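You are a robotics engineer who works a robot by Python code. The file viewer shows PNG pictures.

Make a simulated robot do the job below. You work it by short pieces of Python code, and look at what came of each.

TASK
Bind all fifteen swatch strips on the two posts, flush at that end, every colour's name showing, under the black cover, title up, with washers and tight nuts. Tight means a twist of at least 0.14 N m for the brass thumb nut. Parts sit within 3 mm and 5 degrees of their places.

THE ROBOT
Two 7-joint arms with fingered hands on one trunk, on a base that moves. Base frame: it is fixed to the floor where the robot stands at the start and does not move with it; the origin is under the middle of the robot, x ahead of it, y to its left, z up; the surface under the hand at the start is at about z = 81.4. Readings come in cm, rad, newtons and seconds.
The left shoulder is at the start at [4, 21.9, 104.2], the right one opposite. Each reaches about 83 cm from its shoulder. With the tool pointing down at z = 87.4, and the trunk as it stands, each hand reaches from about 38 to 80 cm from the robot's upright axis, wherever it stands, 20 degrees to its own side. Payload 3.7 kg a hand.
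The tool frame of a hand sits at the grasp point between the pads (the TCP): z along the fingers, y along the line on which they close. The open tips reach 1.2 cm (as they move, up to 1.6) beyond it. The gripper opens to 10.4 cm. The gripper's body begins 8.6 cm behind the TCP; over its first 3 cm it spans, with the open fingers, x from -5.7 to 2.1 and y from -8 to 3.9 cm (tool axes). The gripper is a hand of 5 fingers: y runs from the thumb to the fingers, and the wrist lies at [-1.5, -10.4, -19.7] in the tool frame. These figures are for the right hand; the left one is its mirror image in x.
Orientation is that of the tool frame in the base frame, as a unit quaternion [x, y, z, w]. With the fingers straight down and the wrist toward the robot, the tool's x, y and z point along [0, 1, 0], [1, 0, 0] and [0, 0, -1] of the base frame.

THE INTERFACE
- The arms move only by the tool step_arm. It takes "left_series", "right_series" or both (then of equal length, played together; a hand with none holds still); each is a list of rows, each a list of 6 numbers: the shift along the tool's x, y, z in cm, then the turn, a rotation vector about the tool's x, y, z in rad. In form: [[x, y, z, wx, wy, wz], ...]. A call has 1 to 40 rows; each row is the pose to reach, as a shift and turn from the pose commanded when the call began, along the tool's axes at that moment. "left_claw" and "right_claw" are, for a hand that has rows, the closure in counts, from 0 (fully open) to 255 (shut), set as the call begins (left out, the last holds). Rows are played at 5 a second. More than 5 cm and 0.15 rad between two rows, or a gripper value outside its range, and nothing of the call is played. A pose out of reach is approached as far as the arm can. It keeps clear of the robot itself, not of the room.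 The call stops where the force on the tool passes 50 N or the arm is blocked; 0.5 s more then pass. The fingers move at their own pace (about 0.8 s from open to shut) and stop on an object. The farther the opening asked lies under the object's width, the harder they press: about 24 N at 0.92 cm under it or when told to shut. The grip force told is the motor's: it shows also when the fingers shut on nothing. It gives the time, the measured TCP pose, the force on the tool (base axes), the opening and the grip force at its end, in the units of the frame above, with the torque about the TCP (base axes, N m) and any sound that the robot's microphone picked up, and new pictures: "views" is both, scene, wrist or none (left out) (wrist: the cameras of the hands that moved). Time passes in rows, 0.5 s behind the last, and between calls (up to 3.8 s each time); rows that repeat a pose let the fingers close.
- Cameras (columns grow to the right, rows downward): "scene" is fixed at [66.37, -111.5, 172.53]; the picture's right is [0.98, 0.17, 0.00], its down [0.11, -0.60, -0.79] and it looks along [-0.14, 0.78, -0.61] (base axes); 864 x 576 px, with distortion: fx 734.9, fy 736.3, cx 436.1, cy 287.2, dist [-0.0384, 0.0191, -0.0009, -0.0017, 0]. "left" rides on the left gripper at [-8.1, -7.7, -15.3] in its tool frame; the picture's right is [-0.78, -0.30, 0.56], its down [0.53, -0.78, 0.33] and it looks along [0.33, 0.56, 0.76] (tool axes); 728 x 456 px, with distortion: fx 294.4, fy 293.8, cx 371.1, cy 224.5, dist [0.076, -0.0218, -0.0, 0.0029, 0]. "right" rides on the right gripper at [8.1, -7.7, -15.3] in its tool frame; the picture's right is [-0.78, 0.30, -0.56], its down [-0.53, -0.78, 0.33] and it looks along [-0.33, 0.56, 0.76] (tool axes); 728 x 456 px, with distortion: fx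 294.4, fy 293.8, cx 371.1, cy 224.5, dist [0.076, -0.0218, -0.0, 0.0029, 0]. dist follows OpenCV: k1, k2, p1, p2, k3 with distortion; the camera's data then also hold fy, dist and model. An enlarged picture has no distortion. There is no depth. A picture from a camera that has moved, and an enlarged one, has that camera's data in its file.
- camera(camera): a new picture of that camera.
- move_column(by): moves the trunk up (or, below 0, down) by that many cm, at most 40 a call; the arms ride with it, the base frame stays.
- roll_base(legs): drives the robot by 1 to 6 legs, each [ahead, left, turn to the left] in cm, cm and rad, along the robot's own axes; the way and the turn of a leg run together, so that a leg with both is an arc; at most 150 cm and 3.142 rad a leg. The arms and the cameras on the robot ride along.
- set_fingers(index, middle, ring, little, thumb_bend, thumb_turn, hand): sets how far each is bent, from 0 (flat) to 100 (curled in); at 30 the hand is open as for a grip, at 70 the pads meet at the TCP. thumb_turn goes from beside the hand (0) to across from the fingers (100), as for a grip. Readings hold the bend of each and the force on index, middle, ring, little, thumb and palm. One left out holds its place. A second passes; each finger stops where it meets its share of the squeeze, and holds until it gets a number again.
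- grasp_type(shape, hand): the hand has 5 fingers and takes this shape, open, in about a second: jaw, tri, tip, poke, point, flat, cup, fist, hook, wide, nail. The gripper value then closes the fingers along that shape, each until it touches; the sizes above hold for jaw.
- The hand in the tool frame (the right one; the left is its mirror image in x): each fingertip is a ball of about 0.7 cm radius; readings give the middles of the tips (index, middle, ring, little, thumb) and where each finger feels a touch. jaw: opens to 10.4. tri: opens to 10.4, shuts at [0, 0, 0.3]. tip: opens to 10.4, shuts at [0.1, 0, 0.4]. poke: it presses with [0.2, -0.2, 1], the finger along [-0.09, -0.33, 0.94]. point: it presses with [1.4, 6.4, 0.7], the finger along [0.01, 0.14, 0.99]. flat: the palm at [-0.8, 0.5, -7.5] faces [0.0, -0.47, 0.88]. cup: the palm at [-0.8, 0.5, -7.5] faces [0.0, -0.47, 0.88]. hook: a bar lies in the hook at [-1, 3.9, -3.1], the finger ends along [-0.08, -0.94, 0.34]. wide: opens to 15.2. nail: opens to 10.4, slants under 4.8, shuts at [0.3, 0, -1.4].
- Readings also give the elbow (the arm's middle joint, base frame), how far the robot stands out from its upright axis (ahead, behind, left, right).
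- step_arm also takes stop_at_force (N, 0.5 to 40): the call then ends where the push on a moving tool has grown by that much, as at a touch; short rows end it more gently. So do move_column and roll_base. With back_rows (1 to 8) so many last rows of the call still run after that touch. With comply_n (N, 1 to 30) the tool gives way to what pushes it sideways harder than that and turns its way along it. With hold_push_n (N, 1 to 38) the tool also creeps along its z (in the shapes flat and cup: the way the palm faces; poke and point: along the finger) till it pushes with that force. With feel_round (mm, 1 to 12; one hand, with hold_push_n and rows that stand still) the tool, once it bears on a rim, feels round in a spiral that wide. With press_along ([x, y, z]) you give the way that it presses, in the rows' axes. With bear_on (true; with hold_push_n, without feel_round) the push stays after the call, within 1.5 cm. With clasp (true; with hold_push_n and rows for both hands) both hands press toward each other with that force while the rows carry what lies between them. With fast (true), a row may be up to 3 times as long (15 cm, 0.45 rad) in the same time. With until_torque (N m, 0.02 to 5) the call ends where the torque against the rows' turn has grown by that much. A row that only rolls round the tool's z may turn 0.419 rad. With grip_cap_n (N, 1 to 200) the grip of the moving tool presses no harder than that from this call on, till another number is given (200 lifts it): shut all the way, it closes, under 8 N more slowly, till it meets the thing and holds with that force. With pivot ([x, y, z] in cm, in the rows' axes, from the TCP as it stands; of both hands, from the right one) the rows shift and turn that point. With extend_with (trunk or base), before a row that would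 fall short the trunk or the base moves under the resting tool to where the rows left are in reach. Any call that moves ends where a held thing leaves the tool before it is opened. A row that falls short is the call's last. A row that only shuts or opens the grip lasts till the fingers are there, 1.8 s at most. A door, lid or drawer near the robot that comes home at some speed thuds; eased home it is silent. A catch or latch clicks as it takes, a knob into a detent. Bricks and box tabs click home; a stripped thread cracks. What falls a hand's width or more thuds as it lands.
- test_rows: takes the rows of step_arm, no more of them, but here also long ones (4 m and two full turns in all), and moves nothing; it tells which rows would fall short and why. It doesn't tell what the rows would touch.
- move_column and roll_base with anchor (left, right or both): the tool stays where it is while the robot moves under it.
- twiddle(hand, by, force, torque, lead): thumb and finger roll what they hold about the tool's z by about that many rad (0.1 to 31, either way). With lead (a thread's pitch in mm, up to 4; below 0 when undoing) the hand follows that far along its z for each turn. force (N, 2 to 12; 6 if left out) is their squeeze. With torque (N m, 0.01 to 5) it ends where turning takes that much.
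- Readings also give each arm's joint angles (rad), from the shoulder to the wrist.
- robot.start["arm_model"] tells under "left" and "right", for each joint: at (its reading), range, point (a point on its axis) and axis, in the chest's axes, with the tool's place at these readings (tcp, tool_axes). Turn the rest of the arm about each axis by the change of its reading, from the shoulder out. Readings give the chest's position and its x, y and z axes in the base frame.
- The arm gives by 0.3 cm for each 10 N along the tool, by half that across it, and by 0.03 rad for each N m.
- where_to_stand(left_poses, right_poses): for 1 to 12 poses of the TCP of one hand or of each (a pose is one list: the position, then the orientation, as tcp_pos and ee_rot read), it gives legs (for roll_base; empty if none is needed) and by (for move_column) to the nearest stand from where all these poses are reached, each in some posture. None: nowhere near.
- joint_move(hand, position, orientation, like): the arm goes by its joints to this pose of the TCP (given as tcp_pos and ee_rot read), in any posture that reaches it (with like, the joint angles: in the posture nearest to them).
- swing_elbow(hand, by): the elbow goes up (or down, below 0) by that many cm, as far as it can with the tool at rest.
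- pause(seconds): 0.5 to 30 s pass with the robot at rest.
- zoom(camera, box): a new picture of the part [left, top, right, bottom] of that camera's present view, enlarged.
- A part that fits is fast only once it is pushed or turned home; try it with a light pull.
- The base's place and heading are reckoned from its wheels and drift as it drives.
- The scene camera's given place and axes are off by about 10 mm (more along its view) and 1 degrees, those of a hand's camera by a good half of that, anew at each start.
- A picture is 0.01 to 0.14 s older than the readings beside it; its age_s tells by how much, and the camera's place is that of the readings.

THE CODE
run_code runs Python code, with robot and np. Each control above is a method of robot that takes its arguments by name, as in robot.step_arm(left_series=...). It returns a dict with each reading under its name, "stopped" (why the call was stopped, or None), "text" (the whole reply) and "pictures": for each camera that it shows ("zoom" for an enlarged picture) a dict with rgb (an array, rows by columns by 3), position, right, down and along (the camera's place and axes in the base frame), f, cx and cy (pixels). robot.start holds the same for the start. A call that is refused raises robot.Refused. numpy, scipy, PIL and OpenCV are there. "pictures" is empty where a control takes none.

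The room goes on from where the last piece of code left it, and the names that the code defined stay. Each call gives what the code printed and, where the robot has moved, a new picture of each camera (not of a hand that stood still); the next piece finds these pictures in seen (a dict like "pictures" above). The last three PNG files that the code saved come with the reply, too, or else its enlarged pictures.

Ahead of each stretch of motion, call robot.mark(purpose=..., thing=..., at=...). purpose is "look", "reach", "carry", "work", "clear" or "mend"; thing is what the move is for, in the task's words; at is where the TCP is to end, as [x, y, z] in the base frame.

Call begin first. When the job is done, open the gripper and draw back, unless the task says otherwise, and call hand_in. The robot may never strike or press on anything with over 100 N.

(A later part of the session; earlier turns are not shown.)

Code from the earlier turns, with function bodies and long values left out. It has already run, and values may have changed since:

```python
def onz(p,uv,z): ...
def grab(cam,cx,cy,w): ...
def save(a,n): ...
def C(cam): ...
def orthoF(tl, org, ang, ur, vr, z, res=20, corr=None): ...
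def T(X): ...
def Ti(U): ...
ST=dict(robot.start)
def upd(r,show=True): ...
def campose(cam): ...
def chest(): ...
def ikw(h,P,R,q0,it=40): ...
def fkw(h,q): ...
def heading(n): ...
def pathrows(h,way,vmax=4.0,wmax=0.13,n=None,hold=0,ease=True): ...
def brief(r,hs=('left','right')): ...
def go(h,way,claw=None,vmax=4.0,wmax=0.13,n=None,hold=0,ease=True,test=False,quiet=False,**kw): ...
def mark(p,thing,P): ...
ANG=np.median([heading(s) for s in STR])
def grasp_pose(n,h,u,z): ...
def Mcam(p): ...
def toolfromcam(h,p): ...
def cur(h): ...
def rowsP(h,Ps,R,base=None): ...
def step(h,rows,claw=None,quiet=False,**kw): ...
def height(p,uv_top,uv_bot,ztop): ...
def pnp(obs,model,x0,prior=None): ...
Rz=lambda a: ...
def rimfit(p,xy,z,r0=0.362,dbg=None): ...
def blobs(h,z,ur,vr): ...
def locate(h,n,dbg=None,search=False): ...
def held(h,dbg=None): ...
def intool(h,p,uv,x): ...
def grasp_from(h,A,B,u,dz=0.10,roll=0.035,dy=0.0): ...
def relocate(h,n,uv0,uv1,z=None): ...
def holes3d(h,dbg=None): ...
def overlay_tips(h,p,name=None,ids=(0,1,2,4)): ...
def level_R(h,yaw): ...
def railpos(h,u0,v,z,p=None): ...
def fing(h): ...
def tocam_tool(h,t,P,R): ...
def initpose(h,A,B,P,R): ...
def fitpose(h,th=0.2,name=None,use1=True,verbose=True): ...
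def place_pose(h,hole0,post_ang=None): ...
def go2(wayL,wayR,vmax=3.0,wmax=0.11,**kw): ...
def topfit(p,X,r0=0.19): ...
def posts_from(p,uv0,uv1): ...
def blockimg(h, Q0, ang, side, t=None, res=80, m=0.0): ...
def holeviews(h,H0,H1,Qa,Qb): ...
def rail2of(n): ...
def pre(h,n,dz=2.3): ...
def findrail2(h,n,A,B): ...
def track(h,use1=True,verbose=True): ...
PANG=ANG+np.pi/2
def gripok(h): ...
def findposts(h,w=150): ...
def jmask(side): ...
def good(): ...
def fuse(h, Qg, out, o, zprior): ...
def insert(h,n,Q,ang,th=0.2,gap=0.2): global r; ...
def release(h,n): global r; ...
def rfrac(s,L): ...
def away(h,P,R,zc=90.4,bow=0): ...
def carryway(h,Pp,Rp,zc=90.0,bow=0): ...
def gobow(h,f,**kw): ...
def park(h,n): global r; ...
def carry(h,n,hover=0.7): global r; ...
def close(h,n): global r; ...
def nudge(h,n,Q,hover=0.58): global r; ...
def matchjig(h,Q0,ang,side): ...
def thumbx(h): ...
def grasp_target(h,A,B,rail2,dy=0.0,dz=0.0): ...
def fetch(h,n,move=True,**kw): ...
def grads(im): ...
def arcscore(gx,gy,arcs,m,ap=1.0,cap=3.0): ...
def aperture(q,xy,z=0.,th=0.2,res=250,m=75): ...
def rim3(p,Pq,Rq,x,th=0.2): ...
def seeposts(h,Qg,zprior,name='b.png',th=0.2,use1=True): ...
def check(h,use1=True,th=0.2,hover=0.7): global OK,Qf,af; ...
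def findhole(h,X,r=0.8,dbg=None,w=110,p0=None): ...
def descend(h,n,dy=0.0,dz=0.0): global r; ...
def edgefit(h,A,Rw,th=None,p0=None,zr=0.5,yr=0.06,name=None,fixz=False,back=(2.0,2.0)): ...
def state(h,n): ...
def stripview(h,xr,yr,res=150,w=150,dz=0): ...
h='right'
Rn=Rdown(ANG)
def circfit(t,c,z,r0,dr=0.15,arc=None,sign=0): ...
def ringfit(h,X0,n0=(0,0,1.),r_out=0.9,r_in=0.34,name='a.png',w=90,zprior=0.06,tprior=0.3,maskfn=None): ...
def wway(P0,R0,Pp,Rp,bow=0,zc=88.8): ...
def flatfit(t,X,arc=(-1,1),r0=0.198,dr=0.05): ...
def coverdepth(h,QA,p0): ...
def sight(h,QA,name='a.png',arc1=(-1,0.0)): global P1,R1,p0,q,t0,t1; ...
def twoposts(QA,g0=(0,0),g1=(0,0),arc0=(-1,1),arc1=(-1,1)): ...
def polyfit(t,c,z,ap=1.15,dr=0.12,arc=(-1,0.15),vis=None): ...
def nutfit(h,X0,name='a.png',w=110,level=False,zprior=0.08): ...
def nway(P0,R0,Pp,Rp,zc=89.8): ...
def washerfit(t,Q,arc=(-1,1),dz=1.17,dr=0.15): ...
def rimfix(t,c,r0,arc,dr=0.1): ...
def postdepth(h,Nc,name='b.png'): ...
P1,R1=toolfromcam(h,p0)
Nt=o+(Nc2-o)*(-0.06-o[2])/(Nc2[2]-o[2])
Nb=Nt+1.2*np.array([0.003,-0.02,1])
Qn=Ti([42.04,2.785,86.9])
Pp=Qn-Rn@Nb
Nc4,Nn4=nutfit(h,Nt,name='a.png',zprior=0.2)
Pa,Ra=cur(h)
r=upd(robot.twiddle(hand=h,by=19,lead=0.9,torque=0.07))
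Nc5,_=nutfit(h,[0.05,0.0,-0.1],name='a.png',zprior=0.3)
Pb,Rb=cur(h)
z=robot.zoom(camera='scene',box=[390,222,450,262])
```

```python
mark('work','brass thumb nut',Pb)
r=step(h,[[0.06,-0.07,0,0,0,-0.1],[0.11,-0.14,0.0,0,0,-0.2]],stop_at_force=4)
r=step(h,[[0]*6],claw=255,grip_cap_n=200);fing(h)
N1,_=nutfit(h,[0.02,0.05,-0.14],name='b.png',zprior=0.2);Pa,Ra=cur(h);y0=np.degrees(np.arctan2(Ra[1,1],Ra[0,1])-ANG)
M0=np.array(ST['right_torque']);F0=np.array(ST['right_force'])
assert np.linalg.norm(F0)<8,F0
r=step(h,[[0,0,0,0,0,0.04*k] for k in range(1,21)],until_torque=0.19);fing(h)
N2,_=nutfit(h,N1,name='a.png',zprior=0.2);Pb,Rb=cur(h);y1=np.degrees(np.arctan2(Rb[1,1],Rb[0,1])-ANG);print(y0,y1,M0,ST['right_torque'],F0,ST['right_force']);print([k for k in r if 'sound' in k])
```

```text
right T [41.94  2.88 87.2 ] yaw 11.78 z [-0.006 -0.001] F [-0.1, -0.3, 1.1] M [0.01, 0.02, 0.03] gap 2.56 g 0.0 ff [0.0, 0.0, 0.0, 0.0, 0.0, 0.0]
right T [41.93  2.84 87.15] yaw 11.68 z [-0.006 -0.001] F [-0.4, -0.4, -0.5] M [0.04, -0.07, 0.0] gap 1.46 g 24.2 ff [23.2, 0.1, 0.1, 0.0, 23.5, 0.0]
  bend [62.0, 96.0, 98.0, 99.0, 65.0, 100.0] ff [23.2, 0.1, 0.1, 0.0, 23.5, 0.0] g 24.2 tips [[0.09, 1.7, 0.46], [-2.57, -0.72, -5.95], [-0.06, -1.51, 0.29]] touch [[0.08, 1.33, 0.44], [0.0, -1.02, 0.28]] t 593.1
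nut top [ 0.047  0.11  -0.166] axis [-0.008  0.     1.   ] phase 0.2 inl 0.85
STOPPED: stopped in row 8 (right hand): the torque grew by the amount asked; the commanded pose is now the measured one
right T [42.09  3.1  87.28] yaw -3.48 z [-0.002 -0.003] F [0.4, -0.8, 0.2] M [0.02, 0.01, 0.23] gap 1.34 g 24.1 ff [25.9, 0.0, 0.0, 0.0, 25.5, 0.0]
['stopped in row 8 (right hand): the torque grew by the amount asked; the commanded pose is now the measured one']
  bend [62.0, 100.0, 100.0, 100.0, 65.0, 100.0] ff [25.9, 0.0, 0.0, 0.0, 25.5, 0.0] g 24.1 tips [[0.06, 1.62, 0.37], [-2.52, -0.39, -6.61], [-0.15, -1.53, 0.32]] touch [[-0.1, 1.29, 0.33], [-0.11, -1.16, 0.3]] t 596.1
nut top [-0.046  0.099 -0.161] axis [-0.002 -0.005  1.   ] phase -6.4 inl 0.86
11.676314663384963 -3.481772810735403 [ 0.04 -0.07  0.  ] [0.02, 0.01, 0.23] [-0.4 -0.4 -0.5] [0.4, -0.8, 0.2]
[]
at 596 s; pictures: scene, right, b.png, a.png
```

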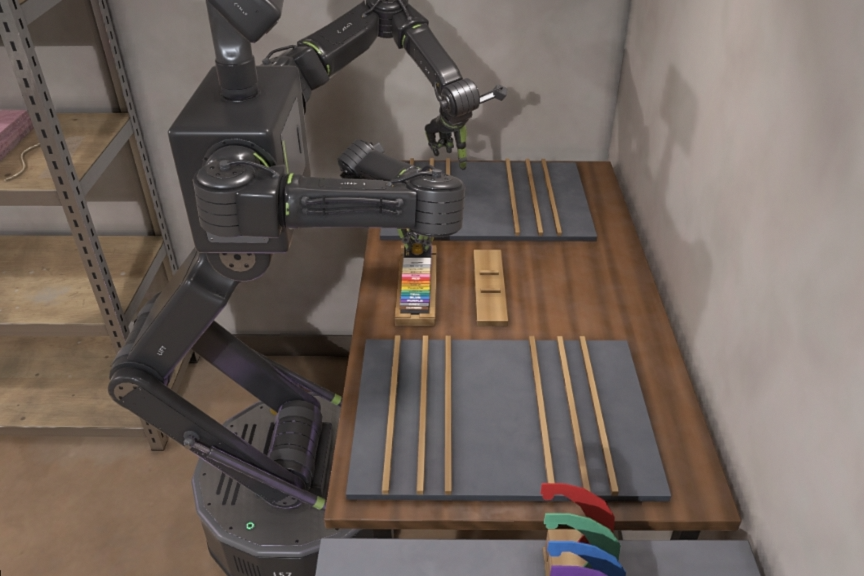

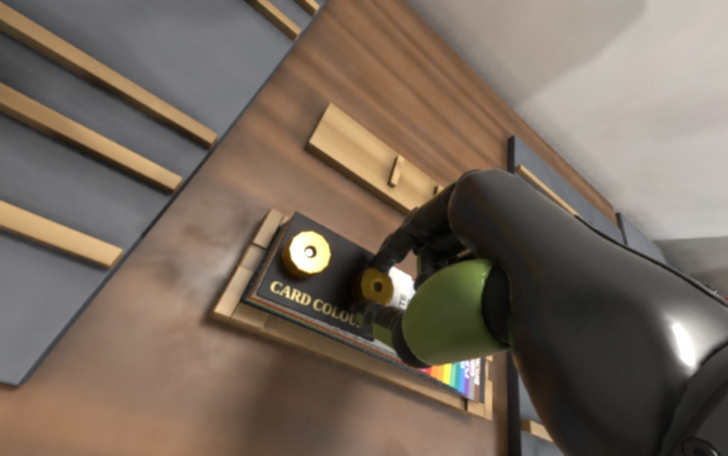

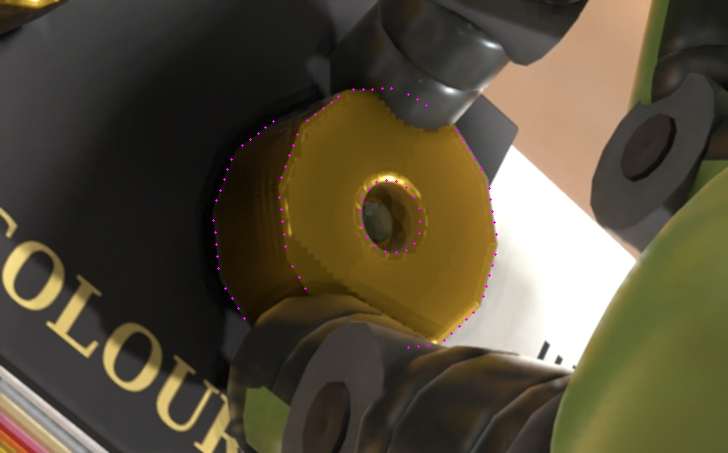

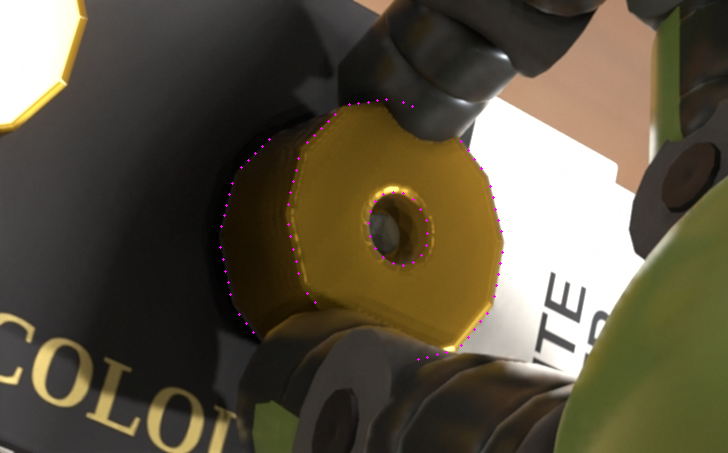

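```python
Pe=Ti([50,-1,100]);mark('clear','brass thumb nut',Pe)
r=step(h,[[0,0,0,0,0,0]],claw=150,grip_cap_n=200);fing(h)
Nf,_=nutfit(h,N2,name='c.png',zprior=0.2)
P0,R0=cur(h);print('yaw',np.degrees(np.arctan2(R0[1,1],R0[0,1])-ANG))
r=go(h,[(P0+[0,0,3],R0),(P0+(Pe-P0)*[.3,.3,.6],R0),(Pe,Rn)],vmax=3.5,test=True,claw=0)
z=robot.zoom(camera='scene',box=[372,222,492,332]);save(z['pictures']['zoom']['rgb'],'a.png')
z=robot.zoom(camera='scene',box=[390,222,450,262]);save(z['pictures']['zoom']['rgb'],'b.png')
```

```text
right T [42.    3.06 87.25] yaw -3.92 z [-0.004 -0.003] F [-0.5, 0.5, 0.0] M [-0.03, -0.01, -0.01] gap 4.36 g 0.0 ff [0.0, 0.0, 0.0, 0.0, 0.0, 0.0]
  bend [53.0, 93.0, 95.0, 97.0, 52.0, 100.0] ff [0.0, 0.0, 0.0, 0.0, 0.0, 0.0] g 0.0 tips [[0.02, 2.89, 0.45], [-2.53, -0.73, -5.56], [-0.02, -2.92, 0.3]] touch [] t 597.6
nut top [-0.07   0.111 -0.138] axis [-0.001  0.012  1.   ] phase -7.0 inl 0.90
yaw -3.9236690550494644
right T [50.04 -1.09 99.96] yaw 0.15 z [-0.001  0.   ] F [-0.5, 0.6, 0.1] M [0.02, -0.02, -0.01] gap 9.65 g 0.1 ff [0.0, 0.1, 0.0, 0.0, 0.1, 0.1]
at 600 s; pictures: scene, right, c.png, a.png, b.png
```

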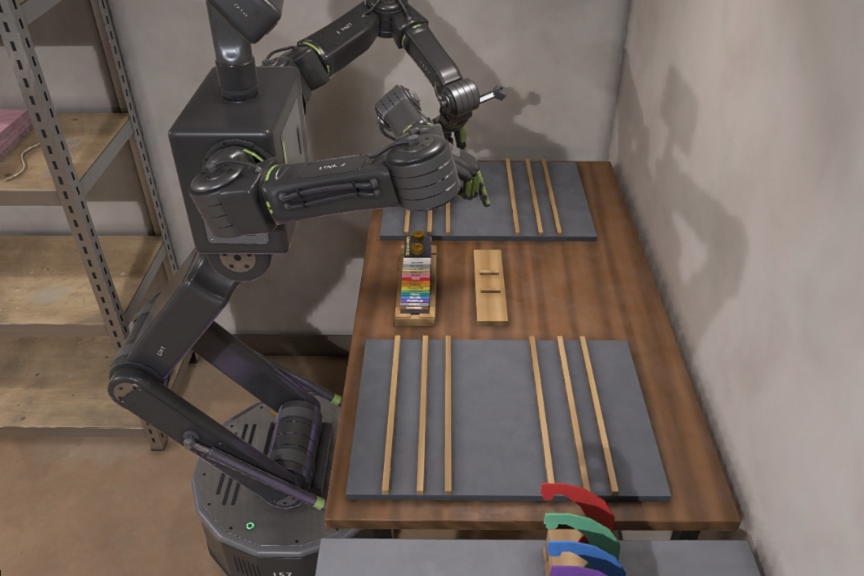

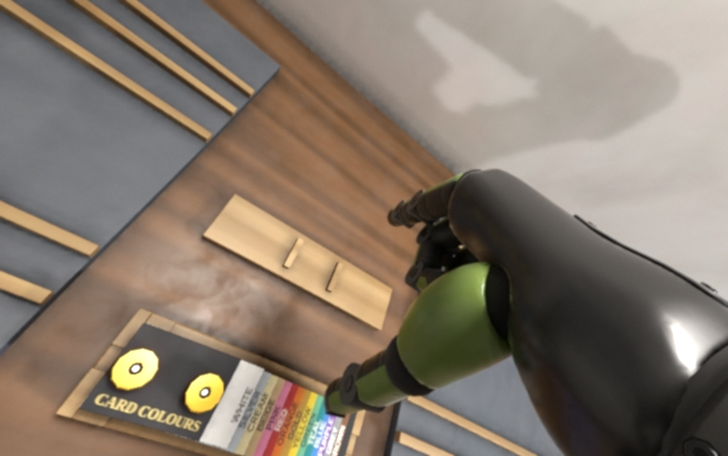

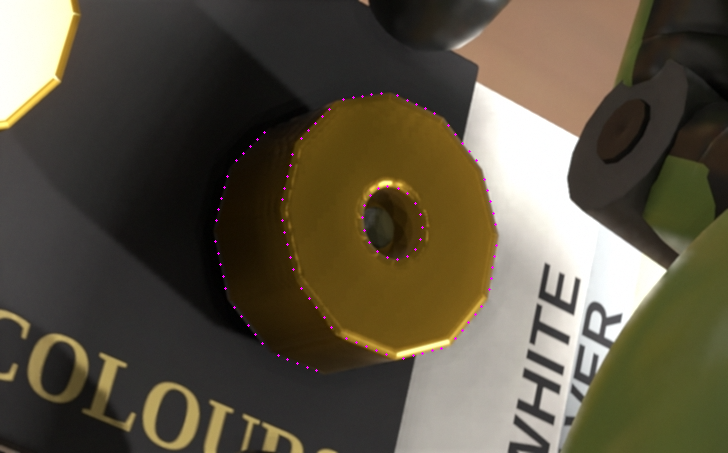

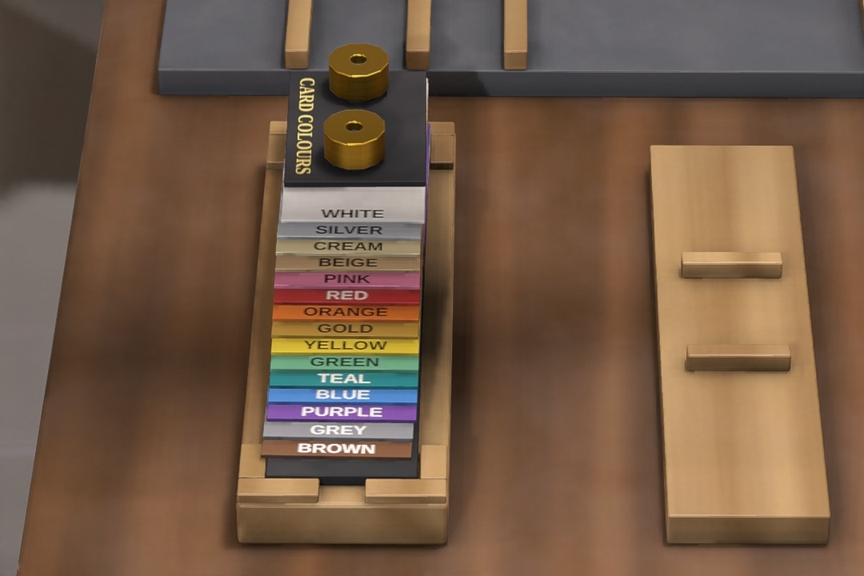

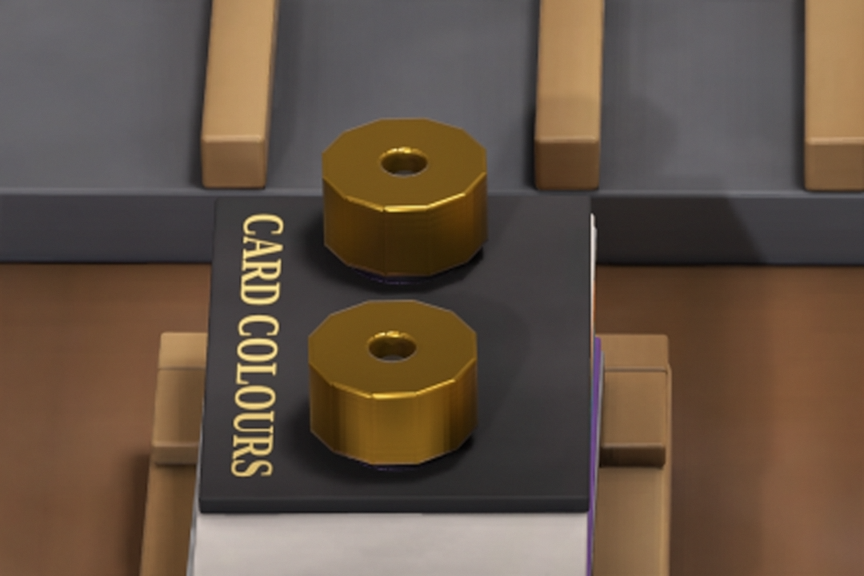

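```python
p0=campose(h);q=C(h)(p0)
tl=[C(h)(grab(h,cx,cy,170)) for cx,cy in ((140,375),(240,400),(320,410))]
def ctr(z,g):
    t=tl[0];c,_,_=flatfit(t,onz(q,g,z));return c
A=ctr(86.9,(135,369));B=ctr(86.9,(204,393));o=q['position'];k=4.797/np.linalg.norm(A-B);A,B=o+(A-o)*k,o+(B-o)*k
ang=np.arctan2(*(A-B)[[1,0]]);print(T(A),T(B),ang-PANG)
ims=[]
for nm,z in (('top',A[2]-1.3),('brown',A[2]-4.27)):
    im=orthoF(tl,A,ang,(-22,3),(-4.5,4.5),z,40)
    for y in (-2.79,2.79): im[::5,int(round((4.5-y)*40))]=(255,0,255)
    im[int((3-1.5)*40),::5]=(255,0,255);ims.append(im)
save(np.hstack(ims),'a.png')
z=robot.zoom(camera='scene',box=[392,282,442,322]);save(z['pictures']['zoom']['rgb'],'b.png')
z=robot.zoom(camera='left',box=[0,0,728,456]) if False else None
```

```text
[42.164  7.531 86.858] [42.155  2.734 86.858] -0.0018451003595856275
at 603 s; pictures: a.png, b.png
```

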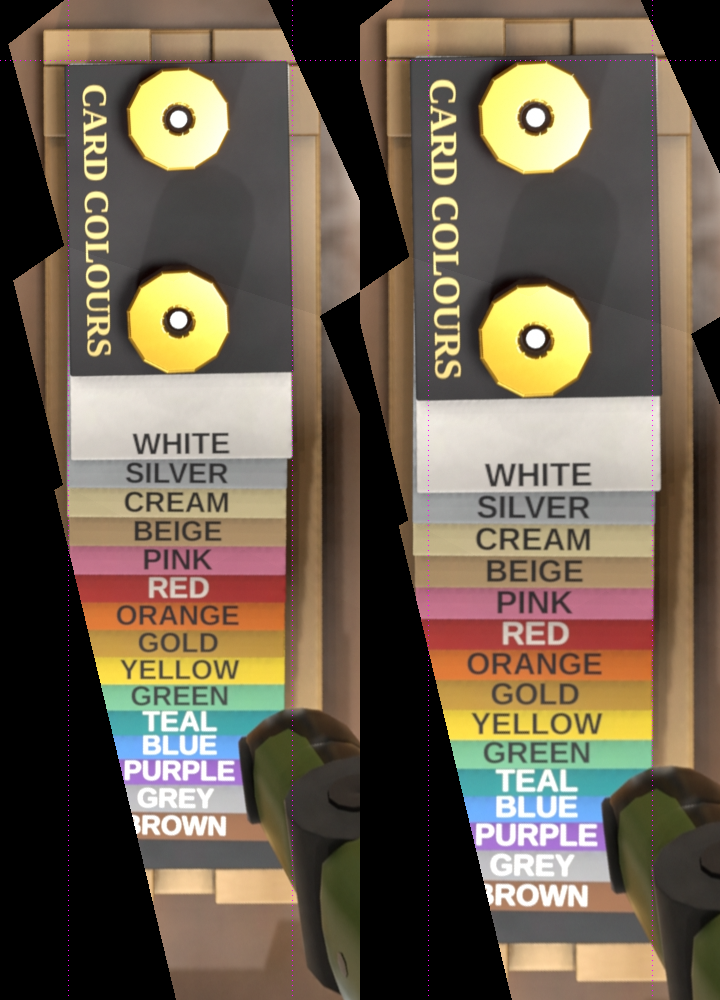

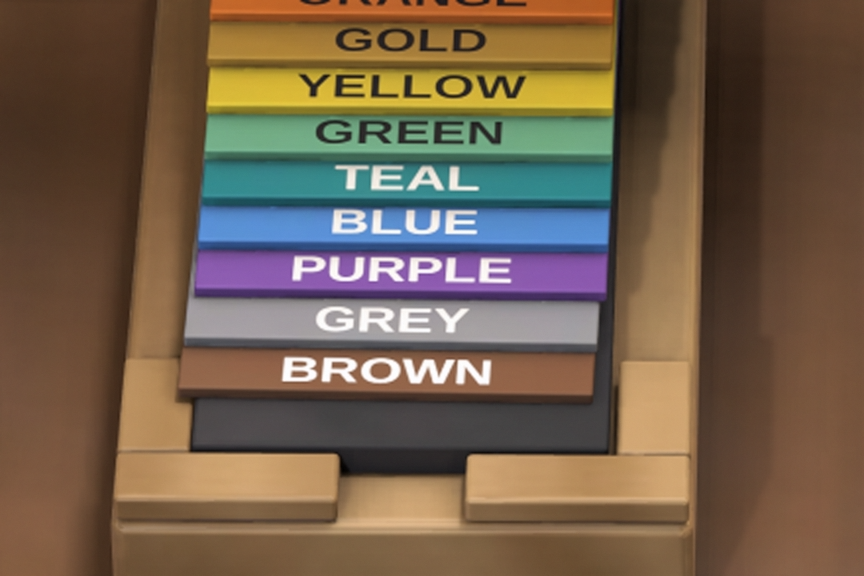

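Request:
hand_in()

```text
Handed in.
```

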